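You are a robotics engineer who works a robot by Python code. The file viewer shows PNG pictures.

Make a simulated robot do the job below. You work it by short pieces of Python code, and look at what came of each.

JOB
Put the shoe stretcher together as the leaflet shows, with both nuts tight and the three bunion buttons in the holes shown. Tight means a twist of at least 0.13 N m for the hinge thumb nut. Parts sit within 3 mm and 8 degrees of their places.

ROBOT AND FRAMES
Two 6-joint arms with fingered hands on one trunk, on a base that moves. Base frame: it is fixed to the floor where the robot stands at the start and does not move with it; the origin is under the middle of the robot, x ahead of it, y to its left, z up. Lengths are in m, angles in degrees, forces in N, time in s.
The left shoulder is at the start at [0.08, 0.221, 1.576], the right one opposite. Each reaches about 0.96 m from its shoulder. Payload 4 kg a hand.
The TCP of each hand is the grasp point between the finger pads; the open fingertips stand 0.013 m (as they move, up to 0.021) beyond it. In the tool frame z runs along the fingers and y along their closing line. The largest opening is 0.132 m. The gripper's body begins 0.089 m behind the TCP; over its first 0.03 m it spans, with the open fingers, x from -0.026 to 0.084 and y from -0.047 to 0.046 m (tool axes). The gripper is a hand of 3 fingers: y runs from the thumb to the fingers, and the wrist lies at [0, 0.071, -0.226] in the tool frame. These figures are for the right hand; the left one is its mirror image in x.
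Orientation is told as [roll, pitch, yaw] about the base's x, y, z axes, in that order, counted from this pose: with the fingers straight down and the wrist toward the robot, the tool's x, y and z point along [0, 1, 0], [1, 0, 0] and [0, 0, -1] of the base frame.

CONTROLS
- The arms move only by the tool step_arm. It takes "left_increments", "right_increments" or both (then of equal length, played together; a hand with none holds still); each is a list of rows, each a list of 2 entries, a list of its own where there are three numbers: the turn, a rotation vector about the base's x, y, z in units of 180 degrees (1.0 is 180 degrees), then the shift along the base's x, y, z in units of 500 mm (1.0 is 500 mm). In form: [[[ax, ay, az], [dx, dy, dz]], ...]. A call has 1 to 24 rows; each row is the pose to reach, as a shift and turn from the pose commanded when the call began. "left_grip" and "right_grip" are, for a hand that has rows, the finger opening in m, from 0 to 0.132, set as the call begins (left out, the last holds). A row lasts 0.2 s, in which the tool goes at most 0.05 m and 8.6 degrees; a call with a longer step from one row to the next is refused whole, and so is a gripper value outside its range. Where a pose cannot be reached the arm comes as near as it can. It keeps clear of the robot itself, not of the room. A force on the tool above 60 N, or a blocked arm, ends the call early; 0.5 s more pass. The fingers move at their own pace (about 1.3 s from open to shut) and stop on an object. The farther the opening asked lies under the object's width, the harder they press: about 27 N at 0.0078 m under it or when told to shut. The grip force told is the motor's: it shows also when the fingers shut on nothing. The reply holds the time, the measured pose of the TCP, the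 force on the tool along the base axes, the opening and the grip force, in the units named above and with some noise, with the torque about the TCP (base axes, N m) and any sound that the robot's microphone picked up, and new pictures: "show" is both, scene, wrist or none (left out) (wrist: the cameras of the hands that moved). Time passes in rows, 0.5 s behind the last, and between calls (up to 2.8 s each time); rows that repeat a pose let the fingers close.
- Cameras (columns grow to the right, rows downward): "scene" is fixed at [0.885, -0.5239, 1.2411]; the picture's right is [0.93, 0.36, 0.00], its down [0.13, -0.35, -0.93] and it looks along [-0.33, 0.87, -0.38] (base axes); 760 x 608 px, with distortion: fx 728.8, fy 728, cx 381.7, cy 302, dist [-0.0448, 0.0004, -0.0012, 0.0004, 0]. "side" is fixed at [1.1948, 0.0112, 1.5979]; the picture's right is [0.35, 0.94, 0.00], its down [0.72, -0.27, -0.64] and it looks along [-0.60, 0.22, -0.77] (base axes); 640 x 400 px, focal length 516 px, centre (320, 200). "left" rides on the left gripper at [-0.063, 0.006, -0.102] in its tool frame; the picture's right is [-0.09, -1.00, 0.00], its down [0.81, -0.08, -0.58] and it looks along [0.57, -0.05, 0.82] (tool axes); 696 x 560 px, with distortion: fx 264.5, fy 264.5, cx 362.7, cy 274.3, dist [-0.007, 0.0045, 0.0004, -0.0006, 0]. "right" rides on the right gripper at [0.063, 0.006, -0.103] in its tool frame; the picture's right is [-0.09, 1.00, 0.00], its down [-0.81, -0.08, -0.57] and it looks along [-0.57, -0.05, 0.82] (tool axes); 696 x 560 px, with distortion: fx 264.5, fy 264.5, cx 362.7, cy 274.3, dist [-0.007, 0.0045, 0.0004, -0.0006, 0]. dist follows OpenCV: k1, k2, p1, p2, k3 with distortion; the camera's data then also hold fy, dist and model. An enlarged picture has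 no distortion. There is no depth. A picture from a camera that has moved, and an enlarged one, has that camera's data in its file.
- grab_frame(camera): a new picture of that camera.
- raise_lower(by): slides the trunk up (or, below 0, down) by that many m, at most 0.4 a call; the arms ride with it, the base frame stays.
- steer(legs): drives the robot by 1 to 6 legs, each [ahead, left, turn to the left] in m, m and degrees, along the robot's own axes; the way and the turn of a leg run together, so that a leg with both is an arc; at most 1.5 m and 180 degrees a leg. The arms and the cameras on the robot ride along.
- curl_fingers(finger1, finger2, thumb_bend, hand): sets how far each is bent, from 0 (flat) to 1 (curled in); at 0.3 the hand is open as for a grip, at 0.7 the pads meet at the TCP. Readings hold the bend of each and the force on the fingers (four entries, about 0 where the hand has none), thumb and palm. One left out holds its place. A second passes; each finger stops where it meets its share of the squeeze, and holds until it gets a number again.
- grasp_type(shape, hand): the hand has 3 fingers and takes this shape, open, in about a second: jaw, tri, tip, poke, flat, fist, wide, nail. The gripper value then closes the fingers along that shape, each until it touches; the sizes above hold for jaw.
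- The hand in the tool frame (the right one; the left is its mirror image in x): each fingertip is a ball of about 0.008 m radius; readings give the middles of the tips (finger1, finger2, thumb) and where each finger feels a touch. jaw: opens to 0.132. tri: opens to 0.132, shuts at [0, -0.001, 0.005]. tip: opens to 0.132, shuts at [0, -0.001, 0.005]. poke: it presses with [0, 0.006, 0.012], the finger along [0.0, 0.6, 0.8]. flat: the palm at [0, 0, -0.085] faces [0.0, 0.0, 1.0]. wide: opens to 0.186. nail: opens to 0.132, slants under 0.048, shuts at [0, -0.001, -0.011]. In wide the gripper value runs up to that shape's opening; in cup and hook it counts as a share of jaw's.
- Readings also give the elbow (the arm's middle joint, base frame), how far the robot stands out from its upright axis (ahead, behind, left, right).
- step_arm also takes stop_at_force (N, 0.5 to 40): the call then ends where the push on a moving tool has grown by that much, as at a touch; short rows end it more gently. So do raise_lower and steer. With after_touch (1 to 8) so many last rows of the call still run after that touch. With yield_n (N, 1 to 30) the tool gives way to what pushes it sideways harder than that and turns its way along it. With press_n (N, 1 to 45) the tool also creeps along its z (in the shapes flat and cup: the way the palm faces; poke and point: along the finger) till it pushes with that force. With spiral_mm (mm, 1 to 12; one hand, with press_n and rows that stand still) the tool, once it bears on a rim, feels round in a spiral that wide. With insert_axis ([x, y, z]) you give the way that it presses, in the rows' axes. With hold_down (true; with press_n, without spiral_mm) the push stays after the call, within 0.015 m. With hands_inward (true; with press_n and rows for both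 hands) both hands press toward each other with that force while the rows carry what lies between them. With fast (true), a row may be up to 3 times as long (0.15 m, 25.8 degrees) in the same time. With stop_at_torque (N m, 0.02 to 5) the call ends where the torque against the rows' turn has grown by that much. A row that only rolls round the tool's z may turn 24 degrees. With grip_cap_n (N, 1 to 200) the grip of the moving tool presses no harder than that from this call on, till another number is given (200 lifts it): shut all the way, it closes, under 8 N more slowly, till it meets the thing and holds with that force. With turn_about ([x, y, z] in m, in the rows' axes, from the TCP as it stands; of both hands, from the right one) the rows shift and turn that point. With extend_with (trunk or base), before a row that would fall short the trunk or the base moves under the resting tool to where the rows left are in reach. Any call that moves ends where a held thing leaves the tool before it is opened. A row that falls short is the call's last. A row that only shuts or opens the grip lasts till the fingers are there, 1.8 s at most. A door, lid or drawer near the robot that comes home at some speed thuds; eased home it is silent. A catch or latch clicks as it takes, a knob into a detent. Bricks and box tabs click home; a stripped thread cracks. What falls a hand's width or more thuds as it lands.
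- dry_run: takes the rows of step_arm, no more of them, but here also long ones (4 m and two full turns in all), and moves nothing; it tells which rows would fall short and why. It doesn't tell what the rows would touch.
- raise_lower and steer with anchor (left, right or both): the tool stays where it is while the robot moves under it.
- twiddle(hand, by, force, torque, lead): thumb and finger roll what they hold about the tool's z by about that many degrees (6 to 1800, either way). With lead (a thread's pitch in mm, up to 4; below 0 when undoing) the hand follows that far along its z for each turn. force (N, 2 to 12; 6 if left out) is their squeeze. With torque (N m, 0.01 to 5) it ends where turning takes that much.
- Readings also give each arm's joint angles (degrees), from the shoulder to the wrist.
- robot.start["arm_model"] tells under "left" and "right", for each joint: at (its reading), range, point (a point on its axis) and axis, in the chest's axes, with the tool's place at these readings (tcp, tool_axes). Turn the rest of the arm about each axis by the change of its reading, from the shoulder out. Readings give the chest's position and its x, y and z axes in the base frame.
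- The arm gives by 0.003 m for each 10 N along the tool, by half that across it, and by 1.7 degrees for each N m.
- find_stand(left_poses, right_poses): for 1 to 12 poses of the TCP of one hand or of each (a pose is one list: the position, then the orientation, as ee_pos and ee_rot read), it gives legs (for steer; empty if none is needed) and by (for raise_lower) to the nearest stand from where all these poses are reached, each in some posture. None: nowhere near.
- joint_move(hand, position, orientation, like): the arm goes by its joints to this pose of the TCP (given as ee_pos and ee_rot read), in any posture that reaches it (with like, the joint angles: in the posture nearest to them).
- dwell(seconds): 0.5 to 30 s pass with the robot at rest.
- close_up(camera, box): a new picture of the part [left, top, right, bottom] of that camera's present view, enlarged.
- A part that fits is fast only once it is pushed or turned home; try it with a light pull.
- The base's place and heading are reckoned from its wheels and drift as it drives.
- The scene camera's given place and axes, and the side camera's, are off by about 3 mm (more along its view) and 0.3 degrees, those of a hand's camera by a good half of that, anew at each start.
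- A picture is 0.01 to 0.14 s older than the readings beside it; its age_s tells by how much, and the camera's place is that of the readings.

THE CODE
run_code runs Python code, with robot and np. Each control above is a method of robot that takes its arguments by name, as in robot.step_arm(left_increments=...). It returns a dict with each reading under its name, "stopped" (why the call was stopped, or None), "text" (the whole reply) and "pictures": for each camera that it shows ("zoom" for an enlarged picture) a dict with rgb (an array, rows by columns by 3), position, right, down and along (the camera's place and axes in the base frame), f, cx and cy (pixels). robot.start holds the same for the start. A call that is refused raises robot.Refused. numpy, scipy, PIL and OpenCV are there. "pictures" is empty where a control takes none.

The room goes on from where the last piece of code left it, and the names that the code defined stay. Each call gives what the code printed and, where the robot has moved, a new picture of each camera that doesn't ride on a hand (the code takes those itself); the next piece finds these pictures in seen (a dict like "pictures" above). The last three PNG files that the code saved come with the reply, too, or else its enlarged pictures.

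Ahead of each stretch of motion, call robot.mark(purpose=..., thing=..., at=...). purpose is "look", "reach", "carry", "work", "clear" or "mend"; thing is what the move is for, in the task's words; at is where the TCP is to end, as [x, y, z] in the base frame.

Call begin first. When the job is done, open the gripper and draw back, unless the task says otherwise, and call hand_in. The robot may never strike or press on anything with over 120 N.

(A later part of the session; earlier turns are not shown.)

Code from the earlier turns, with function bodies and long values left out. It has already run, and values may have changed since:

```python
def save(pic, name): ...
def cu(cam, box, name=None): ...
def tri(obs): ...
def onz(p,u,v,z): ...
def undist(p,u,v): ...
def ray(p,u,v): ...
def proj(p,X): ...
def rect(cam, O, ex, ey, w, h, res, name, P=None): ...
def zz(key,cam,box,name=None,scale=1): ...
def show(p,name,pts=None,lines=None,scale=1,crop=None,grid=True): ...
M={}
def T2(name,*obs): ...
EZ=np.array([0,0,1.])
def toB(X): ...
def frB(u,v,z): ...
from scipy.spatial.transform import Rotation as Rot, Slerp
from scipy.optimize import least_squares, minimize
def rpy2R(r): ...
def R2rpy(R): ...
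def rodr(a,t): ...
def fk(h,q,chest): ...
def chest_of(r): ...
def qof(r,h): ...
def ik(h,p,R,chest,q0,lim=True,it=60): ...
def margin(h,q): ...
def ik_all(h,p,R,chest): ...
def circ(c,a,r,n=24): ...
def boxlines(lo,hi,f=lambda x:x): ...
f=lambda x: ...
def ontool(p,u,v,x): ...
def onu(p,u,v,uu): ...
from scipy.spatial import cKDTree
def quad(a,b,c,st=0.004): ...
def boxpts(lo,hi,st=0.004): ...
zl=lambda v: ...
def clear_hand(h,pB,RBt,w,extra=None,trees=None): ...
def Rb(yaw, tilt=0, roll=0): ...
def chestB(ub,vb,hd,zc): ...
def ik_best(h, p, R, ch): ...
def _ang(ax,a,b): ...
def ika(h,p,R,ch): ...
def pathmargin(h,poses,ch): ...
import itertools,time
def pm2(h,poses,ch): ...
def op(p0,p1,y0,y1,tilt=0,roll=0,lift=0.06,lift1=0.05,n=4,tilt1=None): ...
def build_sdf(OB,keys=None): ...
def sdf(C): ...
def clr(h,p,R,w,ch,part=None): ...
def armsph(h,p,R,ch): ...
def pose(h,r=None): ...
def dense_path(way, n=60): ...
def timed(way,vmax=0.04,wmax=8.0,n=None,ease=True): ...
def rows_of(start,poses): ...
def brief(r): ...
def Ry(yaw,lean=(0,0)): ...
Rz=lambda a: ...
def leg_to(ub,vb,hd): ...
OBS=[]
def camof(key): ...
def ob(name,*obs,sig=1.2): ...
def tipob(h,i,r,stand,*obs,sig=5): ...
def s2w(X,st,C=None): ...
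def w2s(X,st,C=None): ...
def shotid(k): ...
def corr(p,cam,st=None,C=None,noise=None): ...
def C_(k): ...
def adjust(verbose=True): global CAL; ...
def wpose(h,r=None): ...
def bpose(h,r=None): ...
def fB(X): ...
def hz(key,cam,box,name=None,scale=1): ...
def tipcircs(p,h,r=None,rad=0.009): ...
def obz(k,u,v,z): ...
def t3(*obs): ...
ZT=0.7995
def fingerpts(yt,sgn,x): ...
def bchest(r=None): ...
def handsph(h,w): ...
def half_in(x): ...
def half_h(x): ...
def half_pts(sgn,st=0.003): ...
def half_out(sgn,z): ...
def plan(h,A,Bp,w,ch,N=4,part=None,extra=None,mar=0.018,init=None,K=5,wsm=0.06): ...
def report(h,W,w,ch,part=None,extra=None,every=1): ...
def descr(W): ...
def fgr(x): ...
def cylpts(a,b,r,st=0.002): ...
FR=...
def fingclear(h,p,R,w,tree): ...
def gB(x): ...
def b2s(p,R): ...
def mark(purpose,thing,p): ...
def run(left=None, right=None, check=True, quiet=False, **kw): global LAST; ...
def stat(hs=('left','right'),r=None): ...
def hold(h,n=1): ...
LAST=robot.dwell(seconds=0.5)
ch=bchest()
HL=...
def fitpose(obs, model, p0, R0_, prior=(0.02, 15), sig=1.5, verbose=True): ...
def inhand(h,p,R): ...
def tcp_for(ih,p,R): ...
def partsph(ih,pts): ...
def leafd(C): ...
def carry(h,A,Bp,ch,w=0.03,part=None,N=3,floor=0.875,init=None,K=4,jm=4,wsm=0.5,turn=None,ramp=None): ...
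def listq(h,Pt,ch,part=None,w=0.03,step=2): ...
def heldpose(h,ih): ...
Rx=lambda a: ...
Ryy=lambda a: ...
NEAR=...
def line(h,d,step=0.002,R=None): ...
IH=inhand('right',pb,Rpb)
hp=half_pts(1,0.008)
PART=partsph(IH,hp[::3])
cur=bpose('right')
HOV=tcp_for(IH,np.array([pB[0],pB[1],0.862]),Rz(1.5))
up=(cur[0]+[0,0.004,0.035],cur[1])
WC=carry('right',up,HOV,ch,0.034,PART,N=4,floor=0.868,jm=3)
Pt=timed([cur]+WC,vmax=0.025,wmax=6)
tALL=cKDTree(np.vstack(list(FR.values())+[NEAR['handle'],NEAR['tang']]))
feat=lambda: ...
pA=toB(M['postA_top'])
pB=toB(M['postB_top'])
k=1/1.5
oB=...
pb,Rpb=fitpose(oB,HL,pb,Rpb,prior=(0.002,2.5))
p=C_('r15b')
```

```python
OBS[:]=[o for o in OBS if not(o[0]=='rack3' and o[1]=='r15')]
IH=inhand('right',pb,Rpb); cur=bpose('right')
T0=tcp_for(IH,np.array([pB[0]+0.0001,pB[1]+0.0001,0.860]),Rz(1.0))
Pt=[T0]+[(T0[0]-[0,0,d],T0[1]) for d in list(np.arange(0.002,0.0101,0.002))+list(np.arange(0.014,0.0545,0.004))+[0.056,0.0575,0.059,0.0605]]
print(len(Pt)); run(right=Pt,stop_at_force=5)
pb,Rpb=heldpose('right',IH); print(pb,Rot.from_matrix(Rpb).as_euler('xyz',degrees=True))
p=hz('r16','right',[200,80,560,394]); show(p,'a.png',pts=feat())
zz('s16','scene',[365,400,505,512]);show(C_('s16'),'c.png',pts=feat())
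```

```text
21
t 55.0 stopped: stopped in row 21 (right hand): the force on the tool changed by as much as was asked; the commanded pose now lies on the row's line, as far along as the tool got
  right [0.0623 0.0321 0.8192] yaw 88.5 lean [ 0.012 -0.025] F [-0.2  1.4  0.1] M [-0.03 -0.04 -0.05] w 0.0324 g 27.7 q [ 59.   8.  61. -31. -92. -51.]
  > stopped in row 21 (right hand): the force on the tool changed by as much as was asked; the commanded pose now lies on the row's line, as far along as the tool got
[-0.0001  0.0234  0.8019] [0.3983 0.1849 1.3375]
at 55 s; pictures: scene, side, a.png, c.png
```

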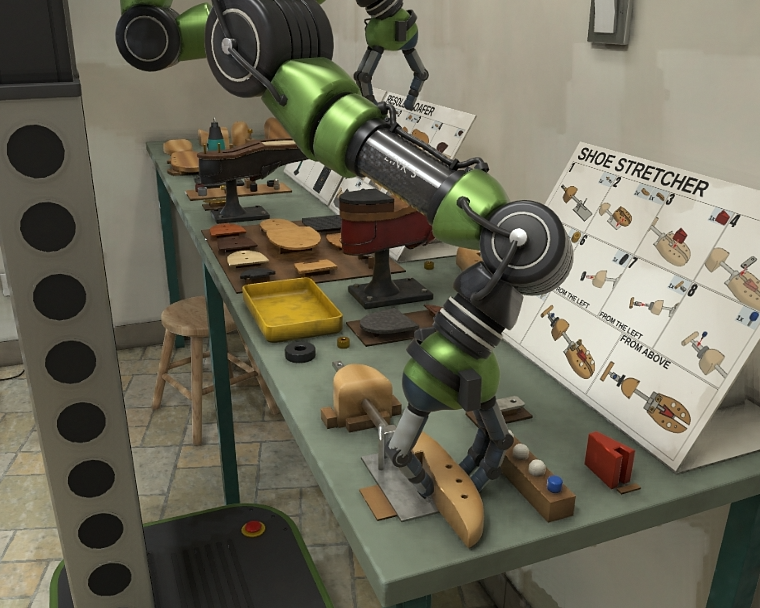

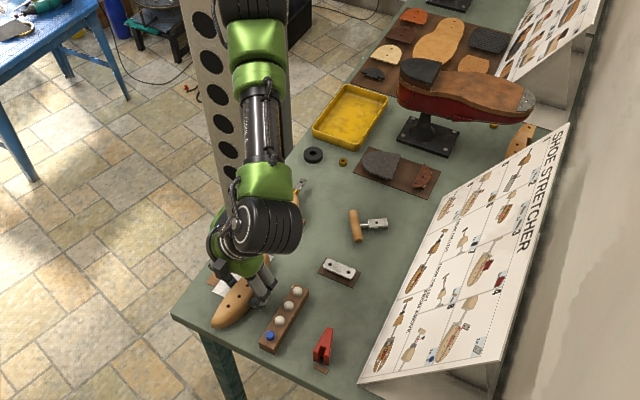

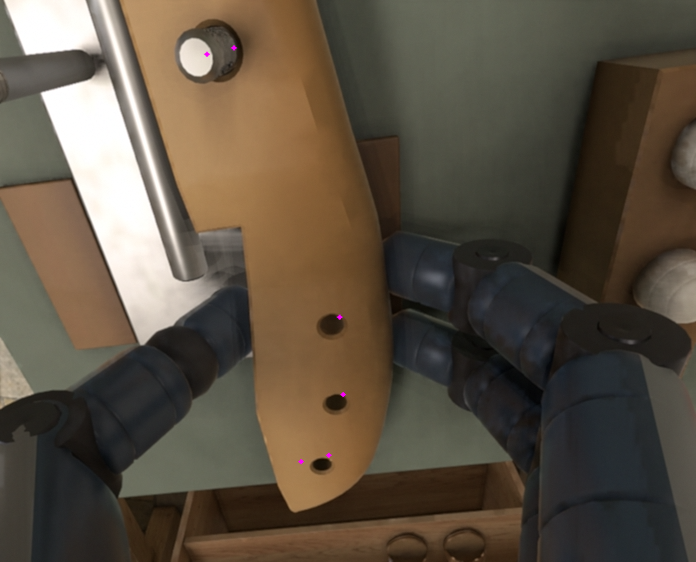

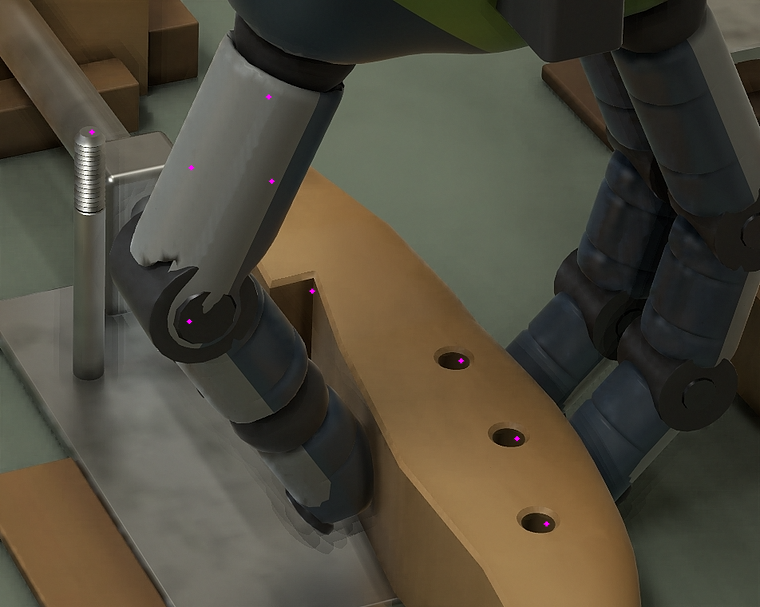

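```python
def lin(p0,p1,Rf,n=7): return [(np.array(p0)+(np.array(p1)-np.array(p0))*s,Rf(s)) for s in np.linspace(0,1,n)]
print((-Rb(-90,45)[:,2]).round(2))
OPS={
'A':[('left',op((0.045,-0.02,0.88),(0.045,-0.02,0.83),-88,-88,5,-3,lift=0,lift1=0))],
'wedge':[('right',op((0.089,0.197,0.83),(0.055,0,0.84),a,b,lift=0.04,lift1=0.04,n=6)) for a,b in((107,-80),(107,280),(-92,80),(268,80),(8,180),(188,0))],
'plate':[(h,op((-0.052,0.154,0.814),(0,0,0.84),a,a,lift1=0.03)) for h in('right','left') for a in(0,180)],
'nut2':[('left',op((-0.557,0.302,0.812),(-0.557,0.302,1.0),-88,-88,lift=0,lift1=0))],
'nut2pl':[('left',op((0,0.02,0.87),(0,0.02,0.845),a,a,lift=0,lift1=0)) for a in(-90,-45,135,180)],
'handle':[(h,op((-0.175,0.168,0.81),(-0.195,0,0.83),a,a-123.6,lift=0.04,lift1=0.02)) for h in('left','right') for a in(213.6,33.6)],
'wheel':[(h,lin((-0.287,-0.018,0.81),(-0.22,0.004,0.83),lambda s:Rb(y0+(-90-y0)*s,-45+90*s))+[(np.array([-0.165,0.004,0.826]),Rb(-90,45))]) for h in('left','right') for y0 in(-90,-120,-60)],
}
out=[]
for ub,vb,hd in itertools.product((-0.28,-0.24,-0.2,-0.16),(-0.36,-0.31,-0.26,-0.21),(60,70,80,90,100)):
    q=Rz(-hd)@np.array([0.075-ub,-0.04-vb,0]); gap=np.hypot(max(0,q[0]-0.2),max(0,abs(q[1])-0.14))-0.11
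    if gap<0.05: continue
    sc={}
    for k,alts in OPS.items():
        best=(-999,)
        for zc in((1.576,) if k not in('nut2','wheel') else(1.576,1.5,1.44)):
            v=[pm2(h,ps,chestB(ub,vb,hd,zc)) for h,ps in alts]
            if max(v)>best[0]+5: best=(round(max(v)),int(np.argmax(v)),zc)
        sc[k]=best
    out.append((min(x[0] for x in sc.values()),ub,vb,hd,round(gap,2),sc))
out.sort(key=lambda x:-x[0])
for o in out[:14]: print(o)
```

```text
[-0.71 -0.    0.71]
(14, -0.28, -0.26, 60, np.float64(0.07), {'A': (35, 0, 1.576), 'wedge': (14, 5, 1.576), 'plate': (24, 1, 1.576), 'nut2': (14, 0, 1.576), 'nut2pl': (50, 2, 1.576), 'handle': (14, 0, 1.576), 'wheel': (20, 1, 1.576)})
(9, -0.2, -0.21, 100, np.float64(0.05), {'A': (18, 0, 1.576), 'wedge': (13, 4, 1.576), 'plate': (27, 3, 1.576), 'nut2': (9, 0, 1.576), 'nut2pl': (39, 2, 1.576), 'handle': (14, 2, 1.576), 'wheel': (18, 3, 1.576)})
(8, -0.28, -0.26, 70, np.float64(0.06), {'A': (21, 0, 1.576), 'wedge': (12, 5, 1.576), 'plate': (28, 1, 1.576), 'nut2': (8, 0, 1.576), 'nut2pl': (44, 2, 1.576), 'handle': (13, 0, 1.576), 'wheel': (26, 4, 1.576)})
(8, -0.2, -0.26, 100, np.float64(0.06), {'A': (24, 0, 1.576), 'wedge': (15, 4, 1.576), 'plate': (23, 0, 1.576), 'nut2': (8, 0, 1.576), 'nut2pl': (33, 2, 1.576), 'handle': (10, 2, 1.576), 'wheel': (21, 4, 1.576)})
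(7, -0.24, -0.31, 70, np.float64(0.06), {'A': (37, 0, 1.576), 'wedge': (7, 5, 1.576), 'plate': (28, 3, 1.576), 'nut2': (12, 0, 1.576), 'nut2pl': (45, 0, 1.576), 'handle': (11, 0, 1.576), 'wheel': (27, 4, 1.5)})
(7, -0.24, -0.31, 80, np.float64(0.06), {'A': (24, 0, 1.576), 'wedge': (16, 5, 1.576), 'plate': (26, 1, 1.576), 'nut2': (7, 0, 1.576), 'nut2pl': (38, 0, 1.576), 'handle': (10, 0, 1.576), 'wheel': (26, 4, 1.5)})
(7, -0.16, -0.36, 100, np.float64(0.05), {'A': (25, 0, 1.576), 'wedge': (24, 4, 1.576), 'plate': (31, 0, 1.576), 'nut2': (7, 0, 1.44), 'nut2pl': (35, 3, 1.576), 'handle': (9, 2, 1.576), 'wheel': (24, 4, 1.5)})
(6, -0.24, -0.21, 90, np.float64(0.06), {'A': (20, 0, 1.576), 'wedge': (13, 4, 1.576), 'plate': (20, 1, 1.576), 'nut2': (6, 0, 1.576), 'nut2pl': (41, 2, 1.576), 'handle': (15, 0, 1.576), 'wheel': (15, 3, 1.576)})
(6, -0.2, -0.36, 90, np.float64(0.07), {'A': (20, 0, 1.576), 'wedge': (20, 5, 1.576), 'plate': (28, 0, 1.576), 'nut2': (6, 0, 1.5), 'nut2pl': (33, 0, 1.576), 'handle': (8, 0, 1.576), 'wheel': (27, 4, 1.5)})
(5, -0.24, -0.26, 90, np.float64(0.07), {'A': (13, 0, 1.576), 'wedge': (16, 4, 1.576), 'plate': (22, 1, 1.576), 'nut2': (5, 0, 1.576), 'nut2pl': (32, 0, 1.576), 'handle': (12, 0, 1.576), 'wheel': (23, 4, 1.576)})
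(5, -0.2, -0.31, 100, np.float64(0.07), {'A': (15, 0, 1.576), 'wedge': (18, 4, 1.576), 'plate': (24, 0, 1.576), 'nut2': (5, 0, 1.5), 'nut2pl': (31, 3, 1.576), 'handle': (9, 0, 1.576), 'wheel': (19, 4, 1.576)})
(-3, -0.28, -0.31, 60, np.float64(0.1), {'A': (34, 0, 1.576), 'wedge': (-3, 2, 1.576), 'plate': (22, 3, 1.576), 'nut2': (11, 0, 1.576), 'nut2pl': (47, 2, 1.576), 'handle': (13, 0, 1.576), 'wheel': (22, 4, 1.44)})
(-3, -0.24, -0.36, 70, np.float64(0.1), {'A': (33, 0, 1.576), 'wedge': (-3, 2, 1.576), 'plate': (20, 3, 1.576), 'nut2': (10, 0, 1.576), 'nut2pl': (43, 0, 1.576), 'handle': (8, 0, 1.576), 'wheel': (27, 4, 1.44)})
(-3, -0.24, -0.31, 60, np.float64(0.08), {'A': (41, 0, 1.576), 'wedge': (-3, 2, 1.576), 'plate': (25, 3, 1.576), 'nut2': (17, 0, 1.576), 'nut2pl': (44, 2, 1.576), 'handle': (11, 0, 1.576), 'wheel': (22, 4, 1.5)})
at 55 s; pictures: none, as the robot has not moved
```

```python
ch=bchest(); hingeA=toB(M['toeA_hinge']);hingeA[2]=0; dA=toB(M['toeA_h3'])-hingeA; aA=np.degrees(np.arctan2(dA[1],dA[0]))+np.degrees(np.arctan2(0.002,0.1042)); print(hingeA,aA)
PA=half_pts(-1)@Rz(aA).T+hingeA+[0,0,ZT]; tA=cKDTree(PA)
def gA(x): return (hingeA+[x[0]*1e-3,-x[1]*1e-3,0.818],Rb(x[2],x[3],x[4]))
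def fgA(x):
    d,q=clr('left',*gA(x),0.046,ch); return np.log(np.sum(np.exp(-d/0.0007)))*0.7
for s in(40,45,50,55,60):
  for rmin in(-5,-9):
    r_=minimize(lambda y:fgA([s,y[0],y[1],y[2],y[3]]),[8,-90,10,-4],bounds=[(6,9),(-92,-86),(0,16),(rmin,3)],method='Powell'); x=[s,*r_.x]
    d,q=clr('left',*gA(x),0.046,ch); print(np.round(x,1),d.min().round(4),np.argsort(d)[:3],q.round(0))
```

```text
[-0.5498  0.3735  0.    ] -0.198927386553178
[ 40.    6.  -92.   13.   -3.8] 0.0166 [17 16 58] [ -19.   22.   38.    0.  -22. -159.]
[ 40.    6.  -92.   13.   -3.8] 0.0166 [17 16 58] [ -19.   22.   38.    0.  -22. -159.]
[ 45.    6.  -92.   15.1  -3.6] 0.0151 [17 16 58] [ -19.   22.   38.    5.  -21. -162.]
[ 45.    6.  -92.   15.1  -3.6] 0.0151 [17 16 58] [ -19.   22.   38.    5.  -21. -162.]
[ 50.    6.  -92.   16.   -4.6] 0.0128 [16 17 61] [ -19.   23.   36.    7.  -21. -163.]
[ 50.    6.  -92.   16.   -4.6] 0.0128 [16 17 61] [ -19.   23.   36.    7.  -21. -163.]
[ 55.   6. -92.  16.  -5.] 0.0093 [16 17 15] [ -19.   24.   34.    7.  -21. -162.]
[ 55.    6.  -92.   16.   -6.3] 0.0098 [16 17 61] [ -19.   26.   32.    7.  -22. -163.]
[ 60.   6. -92.  16.  -5.] 0.006 [16 15 17] [ -20.   25.   34.    6.  -21. -161.]
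[ 60.    6.  -92.   16.   -8.2] 0.0071 [16 61 17] [ -19.   28.   28.    8.  -22. -163.]
at 55 s; pictures: none, as the robot has not moved
```

```python
for x in ([48,7,-91,12,-3],[50,7,-91,13,-3],[50,7,-91,14,-3],[52,7,-91,14,-4]):
    g=gA(x); g=(g[0]-[0,0,0.001],g[1]); d,q=clr('left',*g,0.046,ch)
    print(x,d.min().round(4),q.round(0),[((g[0]+g[1]@np.array(t)-hingeA-[0,0,ZT])[[0,2]]*1000).round(1) for t in([-0.012,0.024,0.005],[0.012,0.024,0.005],[0,-0.024,0.003])])
GA=gA([49,7,-91,13,-3]); GA=(GA[0]-[0,0,0.001],GA[1])
cur=bpose('left')
init=[(np.array([-0.57,0.30,1.05]),Rb(-90,3,0)),(np.array([-0.535,0.365,0.99]),Rb(-90,5,0)),(np.array([-0.525,0.38,0.92]),Rb(-90,8,-2)),(GA[0]+[-0.008,0.002,0.035],GA[1])]
t=time.time(); WA=plan('left',cur,GA,0.046,ch,extra=tA,init=init,mar=0.018,K=4,wsm=0.4); report('left',WA,0.046,ch);descr(WA); print(time.time()-t)
Pt=timed(WA,vmax=0.02); listq('left',Pt,ch,None,0.046,1); print([round(fingclear('left',p,R,0.046,tA)*1000,1) for p,R in Pt[-6:]])
```

```text
[48, 7, -91, 12, -3] 0.0088 [ -21.   22.   38.   -7.  -22. -151.] [array([36.9, 11.4]), array([60.4, 16.4]), array([49. , 13.3])]
[50, 7, -91, 13, -3] 0.0084 [ -20.   22.   38.   -5.  -21. -152.] [array([39. , 11.2]), array([62.4, 16.6]), array([51.1, 13.3])]
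[50, 7, -91, 14, -3] 0.0094 [ -20.   22.   38.   -2.  -21. -155.] [array([39.1, 11. ]), array([62.4, 16.8]), array([51.1, 13.3])]
[52, 7, -91, 14, -4] 0.0085 [ -20.   23.   37.   -1.  -21. -155.] [array([41.1, 11.4]), array([64.4, 17.2]), array([53.1, 12.9])]
min clearance -0.0171  joint margin -7 [ 20.  20.  20.  20.  20.  20.  20.  20.  20.  20.  18.   8. -11. -12.   8.  10.   9.   7.   4.   4.   5.   8.  12.  11.]
    [-0.608  0.244  1.091] yaw -88 lean [0.   0.01]
    [-0.569  0.304  1.047] yaw -90 lean [-0.05  0.  ]
    [-0.541  0.355  0.996] yaw -90 lean [-0.08 -0.01]
    [-0.538  0.362  0.943] yaw -91 lean [-0.06 -0.02]
    [-0.502  0.384  0.845] yaw -111 lean [-0.04  0.24]
    [-0.501  0.366  0.817] yaw -91 lean [-0.22  0.05]
20.03764843940735
0 [-0.603  0.25   1.087] yaw -89 [-0.  0.] [ -19.   -7.  123.  -13.  -78. -161.] low 1.073 clr 0.020
1 [-0.595  0.262  1.08 ] yaw -89 [-0.01  0.  ] [ -20.   -6.  120.  -12.  -76. -161.] low 1.066 clr 0.020
2 [-0.586  0.276  1.07 ] yaw -89 [-0.03  0.  ] [ -20.   -4.  116.  -12.  -74. -160.] low 1.056 clr 0.020
3 [-0.577  0.29   1.059] yaw -90 [-0.04  0.  ] [ -20.   -2.  112.  -11.  -72. -160.] low 1.045 clr 0.020
4 [-0.569  0.303  1.048] yaw -90 [-0.05  0.  ] [ -20.   -0.  109.  -11.  -70. -159.] low 1.033 clr 0.020
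5 [-0.561  0.318  1.037] yaw -90 [-0.06 -0.  ] [ -20.    2.  104.  -11.  -67. -158.] low 1.022 clr 0.020
6 [-0.553  0.332  1.026] yaw -90 [-0.06 -0.  ] [ -21.    4.  100.  -11.  -65. -157.] low 1.011 clr 0.020
7 [-0.546  0.345  1.013] yaw -90 [-0.07 -0.  ] [ -21.    6.   96.  -11.  -63. -156.] low 0.998 clr 0.020
8 [-0.541  0.355  0.997] yaw -90 [-0.08 -0.01] [ -21.    7.   91.  -11.  -59. -156.] low 0.982 clr 0.020
9 [-0.539  0.358  0.977] yaw -90 [-0.07 -0.01] [ -21.    7.   88.  -12.  -56. -155.] low 0.962 clr 0.020
10 [-0.539  0.36   0.958] yaw -90 [-0.07 -0.02] [ -21.    8.   84.  -13.  -52. -154.] low 0.943 clr 0.019
11 [-0.537  0.363  0.938] yaw -91 [-0.06 -0.01] [ -21.    9.   79.  -13.  -49. -154.] low 0.923 clr 0.018
12 [-0.533  0.367  0.92 ] yaw -94 [-0.06  0.03] [ -21.   11.   73.   -9.  -47. -159.] low 0.905 clr -0.002
13 [-0.526  0.371  0.902] yaw -98 [-0.06  0.07] [ -20.   15.   66.   -6.  -44. -164.] low 0.886 clr -0.017
14 [-0.518  0.376  0.884] yaw -101 [-0.06  0.11] [ -20.   19.   58.   -2.  -42. -168.] low 0.867 clr 0.002
15 [-0.51   0.38   0.867] yaw -105 [-0.06  0.16] [ -20.   24.   47.    3.  -38. -174.] low 0.849 clr 0.010
16 [-0.502  0.384  0.849] yaw -110 [-0.04  0.22] [-20.  33.  27.  10. -32. 175.] low 0.829 clr 0.009
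17 [-0.501  0.383  0.835] yaw -106 [-0.09  0.2 ] [-19.  36.  19.  13. -25. 176.] low 0.816 clr 0.004
18 [-0.501  0.378  0.823] yaw -99 [-0.16  0.14] [ -20.   30.   27.    7.  -22. -172.] low 0.806 clr 0.008
19 [-0.501  0.372  0.818] yaw -94 [-0.2   0.09] [ -20.   25.   34.    0.  -21. -160.] low 0.802 clr 0.012
20 [-0.501  0.366  0.817] yaw -91 [-0.22  0.05] [ -20.   22.   38.   -4.  -21. -153.] low 0.802 clr 0.009
[np.float64(22.6), np.float64(6.6), np.float64(-7.4), np.float64(-6.6), np.float64(0.3), np.float64(4.7)]
at 55 s; pictures: none, as the robot has not moved
```

```python
def fastclr(h,X,w,part=None):
    # X: n x 6 (u,v,z,yaw,tilt,roll)
    S=np.vstack([handsph(h,w),[[s,0.071,-0.226,0.05] for s in(-0.02,0,0.02)]]); 
    if part is not None: S=np.vstack([S,part])
    y=np.radians(X[:,3]); Y=np.stack([np.cos(y),np.sin(y),0*y],-1); Zt=np.tile([0,0,-1.],(len(X),1))
    R=np.stack([np.cross(Y,Zt),Y,Zt],-1)@Rot.from_euler('XY',X[:,[5,4]],degrees=True).as_matrix()
    C=X[:,None,:3]+np.einsum('nij,kj->nki',R,S[:,:3])
    return sdf(C.reshape(-1,3)).reshape(len(X),-1)-S[:,3],C,S[:,3]
rng=np.random.default_rng(0)
def prm(h,a,b,w,lo,hi,part=None,extra=None,thr=0.006,iters=60,seed=0):
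    # stochastic trajectory search (cross entropy) over control points, dense checks
    from scipy.interpolate import PchipInterpolator
    rng=np.random.default_rng(seed); N=6; sc=np.array([0.015,0.015,0.01,8,6,5])
    t=np.linspace(0,1,N+2); mean=a+(b-a)*t[:,None]
    A=np.diff(np.eye(N+2),2,axis=0)[:,1:-1]; Lc=np.linalg.cholesky(np.linalg.inv(A.T@A)); Lc/=np.sqrt((Lc**2).sum(1)).max()
    ts=np.linspace(0,1,45); unit=np.array([0.01,0.01,0.01,5,5,5])
    def cost(Ws):
        X=np.concatenate([PchipInterpolator(t,W)(ts) for W in Ws]); d,C,rad=fastclr(h,X,w,part)
        dm=d.min(1).reshape(len(Ws),-1); c=np.sum(np.maximum(0,0.014-dm)**2,1)*1e5+np.maximum(0,0.008-dm.min(1))*3e3
        if extra is not None:
            low=C[:,:45].reshape(-1,3); m=low[:,2]<0.86; dd=np.full(len(low),1.0); dd[m]=extra.query(low[m])[0]
            c+=np.maximum(0,0.003-(dd.reshape(len(X),45)-rad[:45]).min(1)).reshape(len(Ws),-1).sum(1)*3e3
        if part is not None: c+=np.maximum(0,ZT-0.0005-C[:,-len(part):,2].min(1)).reshape(len(Ws),-1).sum(1)*5e3
        c+=np.array([np.sum((np.diff(W/unit,2,axis=0))**2)*0.25+np.sum((np.diff(W/unit,axis=0))**2)*0.05 for W in Ws])
        return c,dm.min(1)
    best=None;sg=1.3
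    for it in range(iters):
        E=np.einsum('ij,njk->nik',Lc,rng.standard_normal((40,N,6)))*sc*sg+rng.standard_normal((40,N,6))*sc*sg*0.12
        Ws=np.repeat(mean[None],40,0); Ws[1:,1:-1]+=E[1:]; Ws[:,1:-1]=np.clip(Ws[:,1:-1],lo,hi)
        c,dm=cost(Ws); o=np.argsort(c)
        if best is None or c[o[0]]<best[0]: best=(c[o[0]],dm[o[0]],Ws[o[0]].copy())
        wt=np.log(8.5)-np.log(np.arange(1,9)); mean=np.einsum('n,nik->ik',wt/wt.sum(),Ws[o[:8]]); sg*=0.965
    return best
lo=np.array([-0.62,0.25,0.815,-104,-20,-14]);hi=np.array([-0.44,0.43,1.1,-55,22,20])
for s,tl in((49,13),(42,8),(35,4)):
  g=np.array([hingeA[0]+s*1e-3,hingeA[1]-0.007,0.817,-91,tl,-3]); 
  for seed in(0,1):
    t=time.time(); b=prm('left',np.array([-0.55,0.33,1.02,-90,0,0]),g,0.045,lo,hi,extra=tA,seed=seed,iters=70); print(s,round(b[0],1),round(b[1],4),round(time.time()-t)); print(b[2].round(3))
```

```text
49 15.2 0.0091 6
[[  -0.55     0.33     1.02   -90.       0.       0.   ]
 [  -0.546    0.342    1.002  -98.947   -9.621  -11.599]
 [  -0.543    0.355    0.978 -102.199  -15.008  -12.691]
 [  -0.539    0.363    0.952 -103.464  -15.42   -12.585]
 [  -0.537    0.37     0.925 -103.202  -16.101  -12.446]
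 [  -0.536    0.379    0.892 -103.575  -13.089  -12.578]
 [  -0.529    0.376    0.852 -101.246   -0.177  -12.079]
 [  -0.501    0.366    0.817  -91.      13.      -3.   ]]
49 15.8 0.0091 6
[[  -0.55     0.33     1.02   -90.       0.       0.   ]
 [  -0.552    0.343    1.006  -98.042  -12.638   -6.103]
 [  -0.546    0.356    0.986 -102.85   -15.67   -10.886]
 [  -0.54     0.361    0.957 -103.606  -16.579  -12.66 ]
 [  -0.536    0.37     0.927 -103.334  -15.559  -13.409]
 [  -0.533    0.379    0.893 -103.264  -12.137  -13.76 ]
 [  -0.529    0.376    0.855 -102.115   -2.309  -13.176]
 [  -0.501    0.366    0.817  -91.      13.      -3.   ]]
42 13.8 0.009 6
[[  -0.55     0.33     1.02   -90.       0.       0.   ]
 [  -0.548    0.344    1.     -97.857   -8.442  -11.339]
 [  -0.543    0.357    0.975 -101.247  -14.73   -12.608]
 [  -0.537    0.366    0.951 -102.974  -15.357  -12.481]
 [  -0.537    0.372    0.925 -102.851  -16.324  -12.691]
 [  -0.537    0.38     0.892 -103.203  -13.409  -12.843]
 [  -0.531    0.377    0.855 -100.78    -2.281  -11.658]
 [  -0.508    0.366    0.817  -91.       8.      -3.   ]]
42 14.0 0.009 6
[[  -0.55     0.33     1.02   -90.       0.       0.   ]
 [  -0.547    0.348    0.999  -99.582  -11.84   -11.   ]
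 [  -0.537    0.365    0.971 -102.895  -16.432  -12.384]
 [  -0.533    0.372    0.94  -104.     -15.943  -12.899]
 [  -0.534    0.375    0.914 -104.     -14.323  -13.189]
 [  -0.532    0.378    0.885 -104.      -9.845  -13.011]
 [  -0.527    0.376    0.85  -101.224   -0.727  -12.536]
 [  -0.508    0.366    0.817  -91.       8.      -3.   ]]
35 15.8 0.0075 5
[[  -0.55     0.33     1.02   -90.       0.       0.   ]
 [  -0.547    0.343    1.002  -97.534   -8.652  -10.785]
 [  -0.545    0.353    0.976 -100.842  -14.127  -12.539]
 [  -0.539    0.363    0.95  -102.631  -15.213  -12.721]
 [  -0.538    0.37     0.925 -102.585  -16.679  -12.923]
 [  -0.538    0.379    0.894 -102.673  -14.439  -13.15 ]
 [  -0.534    0.378    0.858 -100.055   -5.806  -12.461]
 [  -0.515    0.366    0.817  -91.       4.      -3.   ]]
35 16.0 0.0075 5
[[  -0.55     0.33     1.02   -90.       0.       0.   ]
 [  -0.545    0.349    0.998  -99.     -10.62   -10.865]
 [  -0.536    0.366    0.971 -102.345  -14.962  -11.838]
 [  -0.533    0.374    0.944 -104.     -14.796  -12.271]
 [  -0.534    0.379    0.919 -104.     -13.959  -13.114]
 [  -0.534    0.379    0.89  -103.48   -11.248  -12.879]
 [  -0.531    0.377    0.856 -100.613   -3.917  -12.471]
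 [  -0.515    0.366    0.817  -91.       4.      -3.   ]]
at 55 s; pictures: none, as the robot has not moved
```

```python
def X2pose(x): return (np.array(x[:3]),Rb(*x[3:]))
g=np.array([hingeA[0]+0.049,hingeA[1]-0.007,0.817,-91,13,-3]); GA=X2pose(g)
IHA=(GA[1].T@(hingeA+[0,0,ZT]-GA[0]),GA[1].T@Rz(aA)); hpa=half_pts(-1,0.007); PARTA=partsph(IHA,hpa[::3]); print(len(PARTA))
lo2=np.array([-0.62,0.25,0.815,-104,-25,-16]);hi2=np.array([-0.42,0.43,1.1,-50,30,25])
RES=[]
for e in([-0.52,0.33,1.04,-88,5,0],[-0.52,0.36,1.05,-92,-10,-3]):
  for seed in(0,1,2):
    b=prm('left',g,np.array(e),0.033,lo2,hi2,part=PARTA,seed=seed,iters=80); RES.append(b); print(round(b[0],1),round(b[1],4))
b=min(RES,key=lambda b:b[0]); print(b[2].round(3))
from scipy.interpolate import PchipInterpolator
def ctrl2way(Wc,n=22): return [X2pose(x) for x in PchipInterpolator(np.linspace(0,1,len(Wc)),Wc)(np.linspace(0,1,n))]
listq('left',timed(ctrl2way(b[2]),vmax=0.016,wmax=5),ch,PARTA,0.033,1)
```

```text
102
22.1 0.0096
27.0 0.0096
25.2 0.0096
14.1 0.0096
13.3 0.0096
18.8 0.0096
[[ -0.501   0.366   0.817 -91.     13.     -3.   ]
 [ -0.526   0.376   0.846 -97.734   0.401 -10.092]
 [ -0.535   0.382   0.88  -99.413 -12.06  -11.891]
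 [ -0.537   0.383   0.91  -98.966 -17.561 -10.723]
 [ -0.536   0.385   0.951 -97.594 -18.808  -7.931]
 [ -0.529   0.387   0.986 -96.782 -18.658  -5.053]
 [ -0.528   0.383   1.022 -95.346 -17.937  -4.932]
 [ -0.52    0.36    1.05  -92.    -10.     -3.   ]]
0 [-0.505  0.368  0.82 ] yaw -92 [-0.2   0.08] [ -20.   23.   38.   -4.  -24. -155.] low 0.800 clr 0.011
1 [-0.512  0.37   0.826] yaw -94 [-0.14  0.11] [ -20.   24.   38.   -4.  -27. -158.] low 0.802 clr 0.014
2 [-0.52   0.373  0.834] yaw -96 [-0.07  0.15] [ -20.   26.   37.   -6.  -31. -160.] low 0.805 clr 0.016
3 [-0.526  0.376  0.844] yaw -98 [0.01 0.17] [ -21.   27.   38.   -9.  -36. -161.] low 0.810 clr 0.017
4 [-0.53   0.379  0.856] yaw -98 [0.09 0.18] [ -22.   27.   39.  -14.  -40. -160.] low 0.816 clr 0.017
5 [-0.533  0.381  0.868] yaw -99 [0.18 0.17] [ -24.   28.   41.  -19.  -43. -159.] low 0.823 clr 0.016
6 [-0.535  0.382  0.883] yaw -99 [0.25 0.16] [ -25.   27.   44.  -23.  -48. -158.] low 0.833 clr 0.015
7 [-0.537  0.383  0.899] yaw -99 [0.31 0.14] [ -27.   26.   48.  -26.  -51. -158.] low 0.845 clr 0.015
8 [-0.537  0.383  0.915] yaw -99 [0.33 0.12] [ -27.   25.   52.  -27.  -55. -159.] low 0.859 clr 0.014
9 [-0.537  0.384  0.931] yaw -98 [0.34 0.11] [ -28.   23.   57.  -28.  -57. -159.] low 0.874 clr 0.015
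10 [-0.536  0.385  0.946] yaw -98 [0.34 0.09] [ -28.   22.   61.  -28.  -60. -159.] low 0.889 clr 0.015
11 [-0.534  0.386  0.962] yaw -97 [0.33 0.07] [ -28.   21.   65.  -29.  -62. -159.] low 0.905 clr 0.015
12 [-0.53   0.386  0.977] yaw -97 [0.33 0.05] [ -29.   20.   69.  -29.  -63. -159.] low 0.920 clr 0.015
13 [-0.528  0.386  0.993] yaw -97 [0.33 0.05] [ -29.   20.   72.  -29.  -66. -160.] low 0.936 clr 0.015
14 [-0.528  0.385  1.009] yaw -96 [0.32 0.05] [ -29.   20.   75.  -28.  -68. -161.] low 0.952 clr 0.014
15 [-0.528  0.382  1.024] yaw -95 [0.31 0.05] [ -29.   19.   78.  -28.  -71. -161.] low 0.968 clr 0.014
16 [-0.525  0.374  1.037] yaw -94 [0.26 0.05] [ -29.   18.   83.  -26.  -73. -160.] low 0.984 clr 0.014
17 [-0.522  0.365  1.046] yaw -93 [0.21 0.05] [ -29.   16.   88.  -24.  -74. -159.] low 0.996 clr 0.020
18 [-0.52  0.36  1.05] yaw -92 [0.18 0.05] [ -29.   15.   90.  -23.  -75. -158.] low 1.003 clr 0.020
at 55 s; pictures: none, as the robot has not moved
```

```python
cur=bpose('right'); PARK=(np.array([0.27,0.05,0.96]),Rb(160))
W=[cur,(cur[0]+[0,0,0.045],cur[1]),(np.array([0.13,0.04,0.915]),Rb(112)),PARK]
Pt=[cur,cur]+timed(W,vmax=0.03); listq('right',Pt,ch,None,0.042,2)
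print(ika('right',*PARK,chestB(-0.27,-0.275,63,1.576)))
mark('clear','toe half',PARK[0])
run(right=Pt,right_grip=0.042)
zz('s17','scene',[365,410,505,560],'a.png'); zz('d17','side',[190,225,310,335],'b.png',scale=1.5)
```

```text
0 [0.062 0.032 0.819] yaw 89 [ 0.01 -0.02] [ 58.   8.  60. -31. -92. -51.] low 0.804 clr 0.020
2 [0.062 0.032 0.832] yaw 89 [ 0.01 -0.02] [ 58.   7.  64. -31. -95. -52.] low 0.817 clr 0.020
4 [0.067 0.033 0.878] yaw 93 [ 0.01 -0.02] [  58.    4.   76.  -33. -100.  -60.] low 0.864 clr 0.020
6 [0.112 0.038 0.907] yaw 107 [ 0.   -0.01] [ 59.   7.  77. -38. -95. -75.] low 0.893 clr 0.020
8 [0.157 0.042 0.928] yaw 121 [-0. -0.] [ 61.  10.  77. -40. -86. -89.] low 0.914 clr 0.020
10 [0.2   0.046 0.945] yaw 136 [-0. -0.] [  64.   13.   75.  -39.  -76. -104.] low 0.931 clr 0.020
12 [0.243 0.049 0.957] yaw 151 [-0. -0.] [  67.   17.   72.  -34.  -66. -119.] low 0.943 clr 0.020
14 [0.27 0.05 0.96] yaw 160 [-0. -0.] [  69.   20.   68.  -30.  -60. -129.] low 0.946 clr 0.020
[   5.2648   10.1129   81.3308  -39.3133  -83.3973 -100.4772]
t 59.1 stopped: None
  right [0.2712 0.0482 0.9602] yaw 159.8 lean [-0.007 -0.003] F [-0.4  0.3 -0.1] M [-0.02 -0.01  0.04] w 0.0436 g 0.0 q [  69.   20.   68.  -30.  -59. -130.]
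at 59 s; pictures: scene, side, a.png, b.png
```

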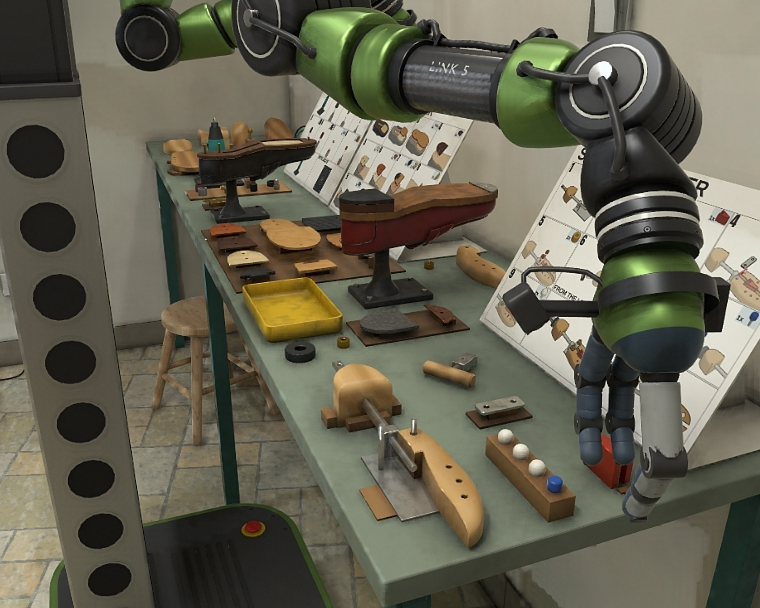

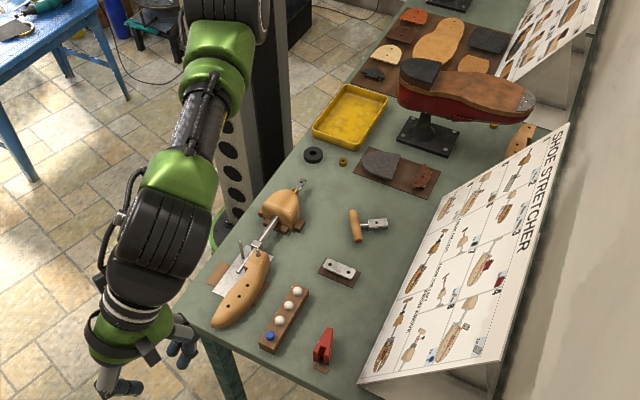

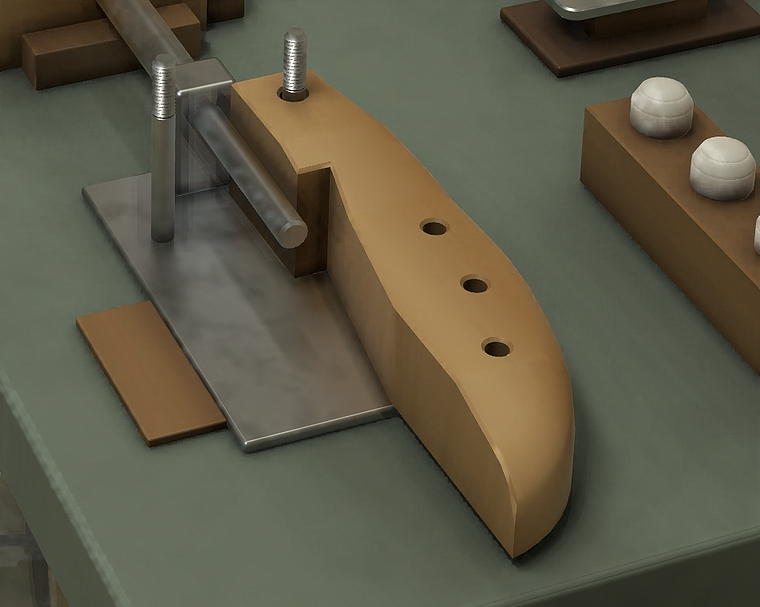

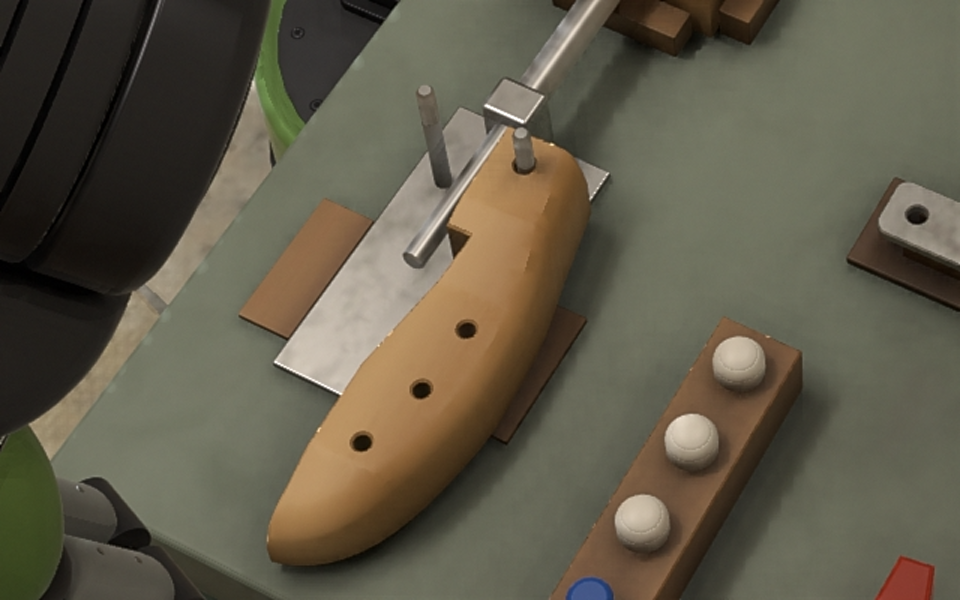

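```python
k=1/1.5
oB=[('s17','hinge',293,94,2.5),('s17','h1',434,226),('s17','h2',475,284),('s17','h3',496,347),('s17','bt',514,560,3),('d17','h1',466*k,328*k),('d17','h2',421*k,388*k),('d17','h3',361*k,441*k),('d17','hinge',524*k,165*k,2.5)]
PB_,RPB=fitpose(oB,HL,np.array([0,0.022,0.8025]),Rz(1),prior=(0.002,2))
print('posts',t3(('s17',163,59),('d17',424*k,90*k)),t3(('s17',295,32),('d17',520*k,132*k)),'corner',t3(('s17',245,446),('d17',275*k,363*k)))
ch=bchest()
b=prm('left',np.array([-0.555,0.32,1.03,-93,-4,-4]),g,0.045,lo,hi,extra=tA,seed=0,iters=90); print(b[:2]); print(b[2].round(3))
WA=[bpose('left')]+ctrl2way(b[2],22)
Pt=timed(WA[:14],vmax=0.022,wmax=5); listq('left',Pt,ch,None,0.045,1); Pt2=timed(WA[13:],vmax=0.01,wmax=4); listq('left',Pt2,ch,None,0.045,1); print([round(fingclear('left',p,R,0.045,tA)*1000,1) for p,R in Pt2])
```

```text
fit p [0.     0.0227 0.8025] rpy [2.6 0.  1.3] sd [0.42 0.86 0.6  1.16 0.39 0.33] res 1.6
posts (array([-0.0002, -0.0145,  0.8557]), [0.1, 0.1]) (array([0.    , 0.0214, 0.8559]), [0.2, 0.2]) corner (array([ 0.0818, -0.026 ,  0.8015]), [0.1, 0.1])
(np.float64(13.23767297226842), np.float64(0.009144753949467618))
[[  -0.555    0.32     1.03   -93.      -4.      -4.   ]
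 [  -0.549    0.335    1.006  -99.166  -11.224  -11.84 ]
 [  -0.544    0.35     0.978 -102.315  -15.209  -12.883]
 [  -0.538    0.363    0.952 -103.197  -14.838  -13.093]
 [  -0.535    0.371    0.922 -103.715  -14.607  -13.297]
 [  -0.534    0.379    0.888 -103.621  -11.089  -13.488]
 [  -0.528    0.376    0.852 -101.123    0.825  -12.041]
 [  -0.501    0.366    0.817  -91.      13.      -3.   ]]
0 [-0.604  0.25   1.087] yaw -89 [0.01 0.01] [ -19.   -7.  122.  -13.  -78. -162.] low 1.072 clr 0.020
1 [-0.596  0.262  1.078] yaw -89 [0.01 0.02] [ -20.   -5.  119.  -13.  -77. -161.] low 1.064 clr 0.020
2 [-0.585  0.276  1.068] yaw -90 [0.02 0.02] [ -21.   -2.  115.  -14.  -76. -161.] low 1.053 clr 0.020
3 [-0.574  0.291  1.057] yaw -91 [0.03 0.03] [ -22.    0.  110.  -14.  -75. -161.] low 1.042 clr 0.020
4 [-0.564  0.305  1.045] yaw -91 [0.05 0.05] [ -23.    3.  105.  -15.  -74. -161.] low 1.030 clr 0.020
5 [-0.556  0.319  1.032] yaw -93 [0.07 0.06] [ -23.    6.  100.  -15.  -72. -161.] low 1.016 clr 0.020
6 [-0.553  0.324  1.024] yaw -95 [0.12 0.11] [ -24.    8.   95.  -15.  -74. -164.] low 1.006 clr 0.020
7 [-0.552  0.329  1.016] yaw -97 [0.17 0.15] [ -24.   11.   91.  -15.  -75. -167.] low 0.996 clr 0.020
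8 [-0.549  0.337  1.003] yaw -100 [0.24 0.17] [ -25.   14.   85.  -17.  -74. -169.] low 0.983 clr 0.020
9 [-0.545  0.347  0.985] yaw -102 [0.29 0.16] [ -26.   16.   79.  -18.  -70. -170.] low 0.964 clr 0.020
10 [-0.541  0.356  0.966] yaw -103 [0.3  0.15] [ -27.   18.   73.  -19.  -67. -170.] low 0.946 clr 0.020
11 [-0.537  0.364  0.948] yaw -103 [0.3  0.15] [ -26.   20.   67.  -19.  -63. -169.] low 0.927 clr 0.016
12 [-0.535  0.369  0.932] yaw -104 [0.3  0.16] [ -26.   21.   61.  -19.  -59. -168.] low 0.911 clr 0.014
13 [-0.535  0.371  0.922] yaw -104 [0.3  0.16] [ -26.   22.   58.  -19.  -57. -168.] low 0.902 clr 0.014
0 [-0.535  0.373  0.918] yaw -104 [0.29 0.16] [ -26.   23.   57.  -19.  -56. -167.] low 0.898 clr 0.014
1 [-0.534  0.375  0.911] yaw -104 [0.29 0.16] [ -26.   24.   54.  -19.  -55. -167.] low 0.890 clr 0.014
2 [-0.534  0.377  0.902] yaw -104 [0.27 0.17] [ -25.   25.   51.  -19.  -52. -167.] low 0.881 clr 0.015
3 [-0.534  0.379  0.892] yaw -104 [0.25 0.17] [ -25.   26.   48.  -18.  -50. -166.] low 0.871 clr 0.016
4 [-0.533  0.379  0.882] yaw -103 [0.22 0.18] [ -24.   26.   46.  -16.  -48. -166.] low 0.862 clr 0.015
5 [-0.532  0.378  0.873] yaw -103 [0.17 0.19] [ -23.   27.   43.  -13.  -45. -167.] low 0.852 clr 0.015
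6 [-0.53   0.377  0.863] yaw -102 [0.11 0.2 ] [ -22.   27.   41.  -10.  -42. -167.] low 0.843 clr 0.015
7 [-0.528  0.376  0.854] yaw -101 [0.04 0.21] [ -20.   27.   39.   -6.  -39. -168.] low 0.834 clr 0.016
8 [-0.525  0.375  0.845] yaw -100 [-0.02  0.2 ] [ -20.   27.   38.   -3.  -36. -167.] low 0.826 clr 0.016
9 [-0.52   0.373  0.837] yaw -98 [-0.08  0.18] [ -19.   26.   37.   -2.  -33. -166.] low 0.818 clr 0.014
10 [-0.514  0.371  0.831] yaw -96 [-0.13  0.15] [ -19.   25.   38.   -1.  -30. -163.] low 0.813 clr 0.014
11 [-0.508  0.369  0.824] yaw -94 [-0.17  0.11] [ -20.   24.   38.   -2.  -26. -160.] low 0.807 clr 0.012
12 [-0.504  0.367  0.82 ] yaw -92 [-0.21  0.07] [ -20.   22.   38.   -3.  -23. -156.] low 0.804 clr 0.010
13 [-0.501  0.366  0.817] yaw -91 [-0.22  0.05] [ -20.   22.   39.   -4.  -22. -153.] low 0.802 clr 0.009
[np.float64(64.6), np.float64(57.7), np.float64(49.5), np.float64(41.1), np.float64(32.6), np.float64(24.6), np.float64(17.6), np.float64(12.0), np.float64(9.1), np.float64(4.7), np.float64(3.2), np.float64(3.6), np.float64(3.7), np.float64(4.2)]
at 59 s; pictures: none, as the robot has not moved
```

```python
Wc=b[2].copy(); Wc[1:-1,3]=np.maximum(Wc[1:-1,3],[-96,-99,-101,-102,-102,-100]); Wc[1,5]=-9
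WA=[bpose('left')]+ctrl2way(Wc,22)
Pt=timed(WA[:14],vmax=0.022,wmax=5); print([ (round(clr('left',p,R,0.045,ch)[0].min()*1000),round(ika('left',p,R,ch)[5])) for p,R in Pt+timed(WA[13:],vmax=0.01,wmax=4)])
mark('reach','the other toe half',GA[0])
run(left=Pt,left_grip=0.045)
p=hz('l18','left',[0,0,696,560]); show(p,'a.png',lines=[fB(half_out(-1,0.035)@Rz(aA).T+hingeA+[0,0,ZT]),fB([(-0.601,0.255,0.801),(-0.601,0.32,0.913),(-0.601,0.37,1.0)])],pts=[M['toeA_hinge'],M['nut2']],scale=1.3)
zz('s18','scene',[400,90,600,310],'b.png'); zz('d18','side',[440,10,620,170],'c.png',scale=1.4)
```

```text
[(20, -162), (20, -161), (20, -161), (20, -161), (20, -161), (20, -161), (20, -163), (20, -165), (20, -166), (20, -167), (16, -167), (13, -166), (13, -166), (13, -165), (13, -165), (13, -165), (15, -164), (15, -164), (15, -165), (15, -165), (16, -166), (17, -166), (14, -165), (14, -162), (12, -159), (10, -156), (9, -153)]
t 62.8 stopped: None
  left [-0.5355  0.372   0.9211] yaw -102.0 lean [0.296 0.163] F [-0.7  0.8 -0.3] M [-0.04 -0.    0.02] w 0.0461 g 0.1 q [ -27.   22.   59.  -21.  -58. -165.]
at 63 s; pictures: scene, side, a.png, b.png, c.png
```

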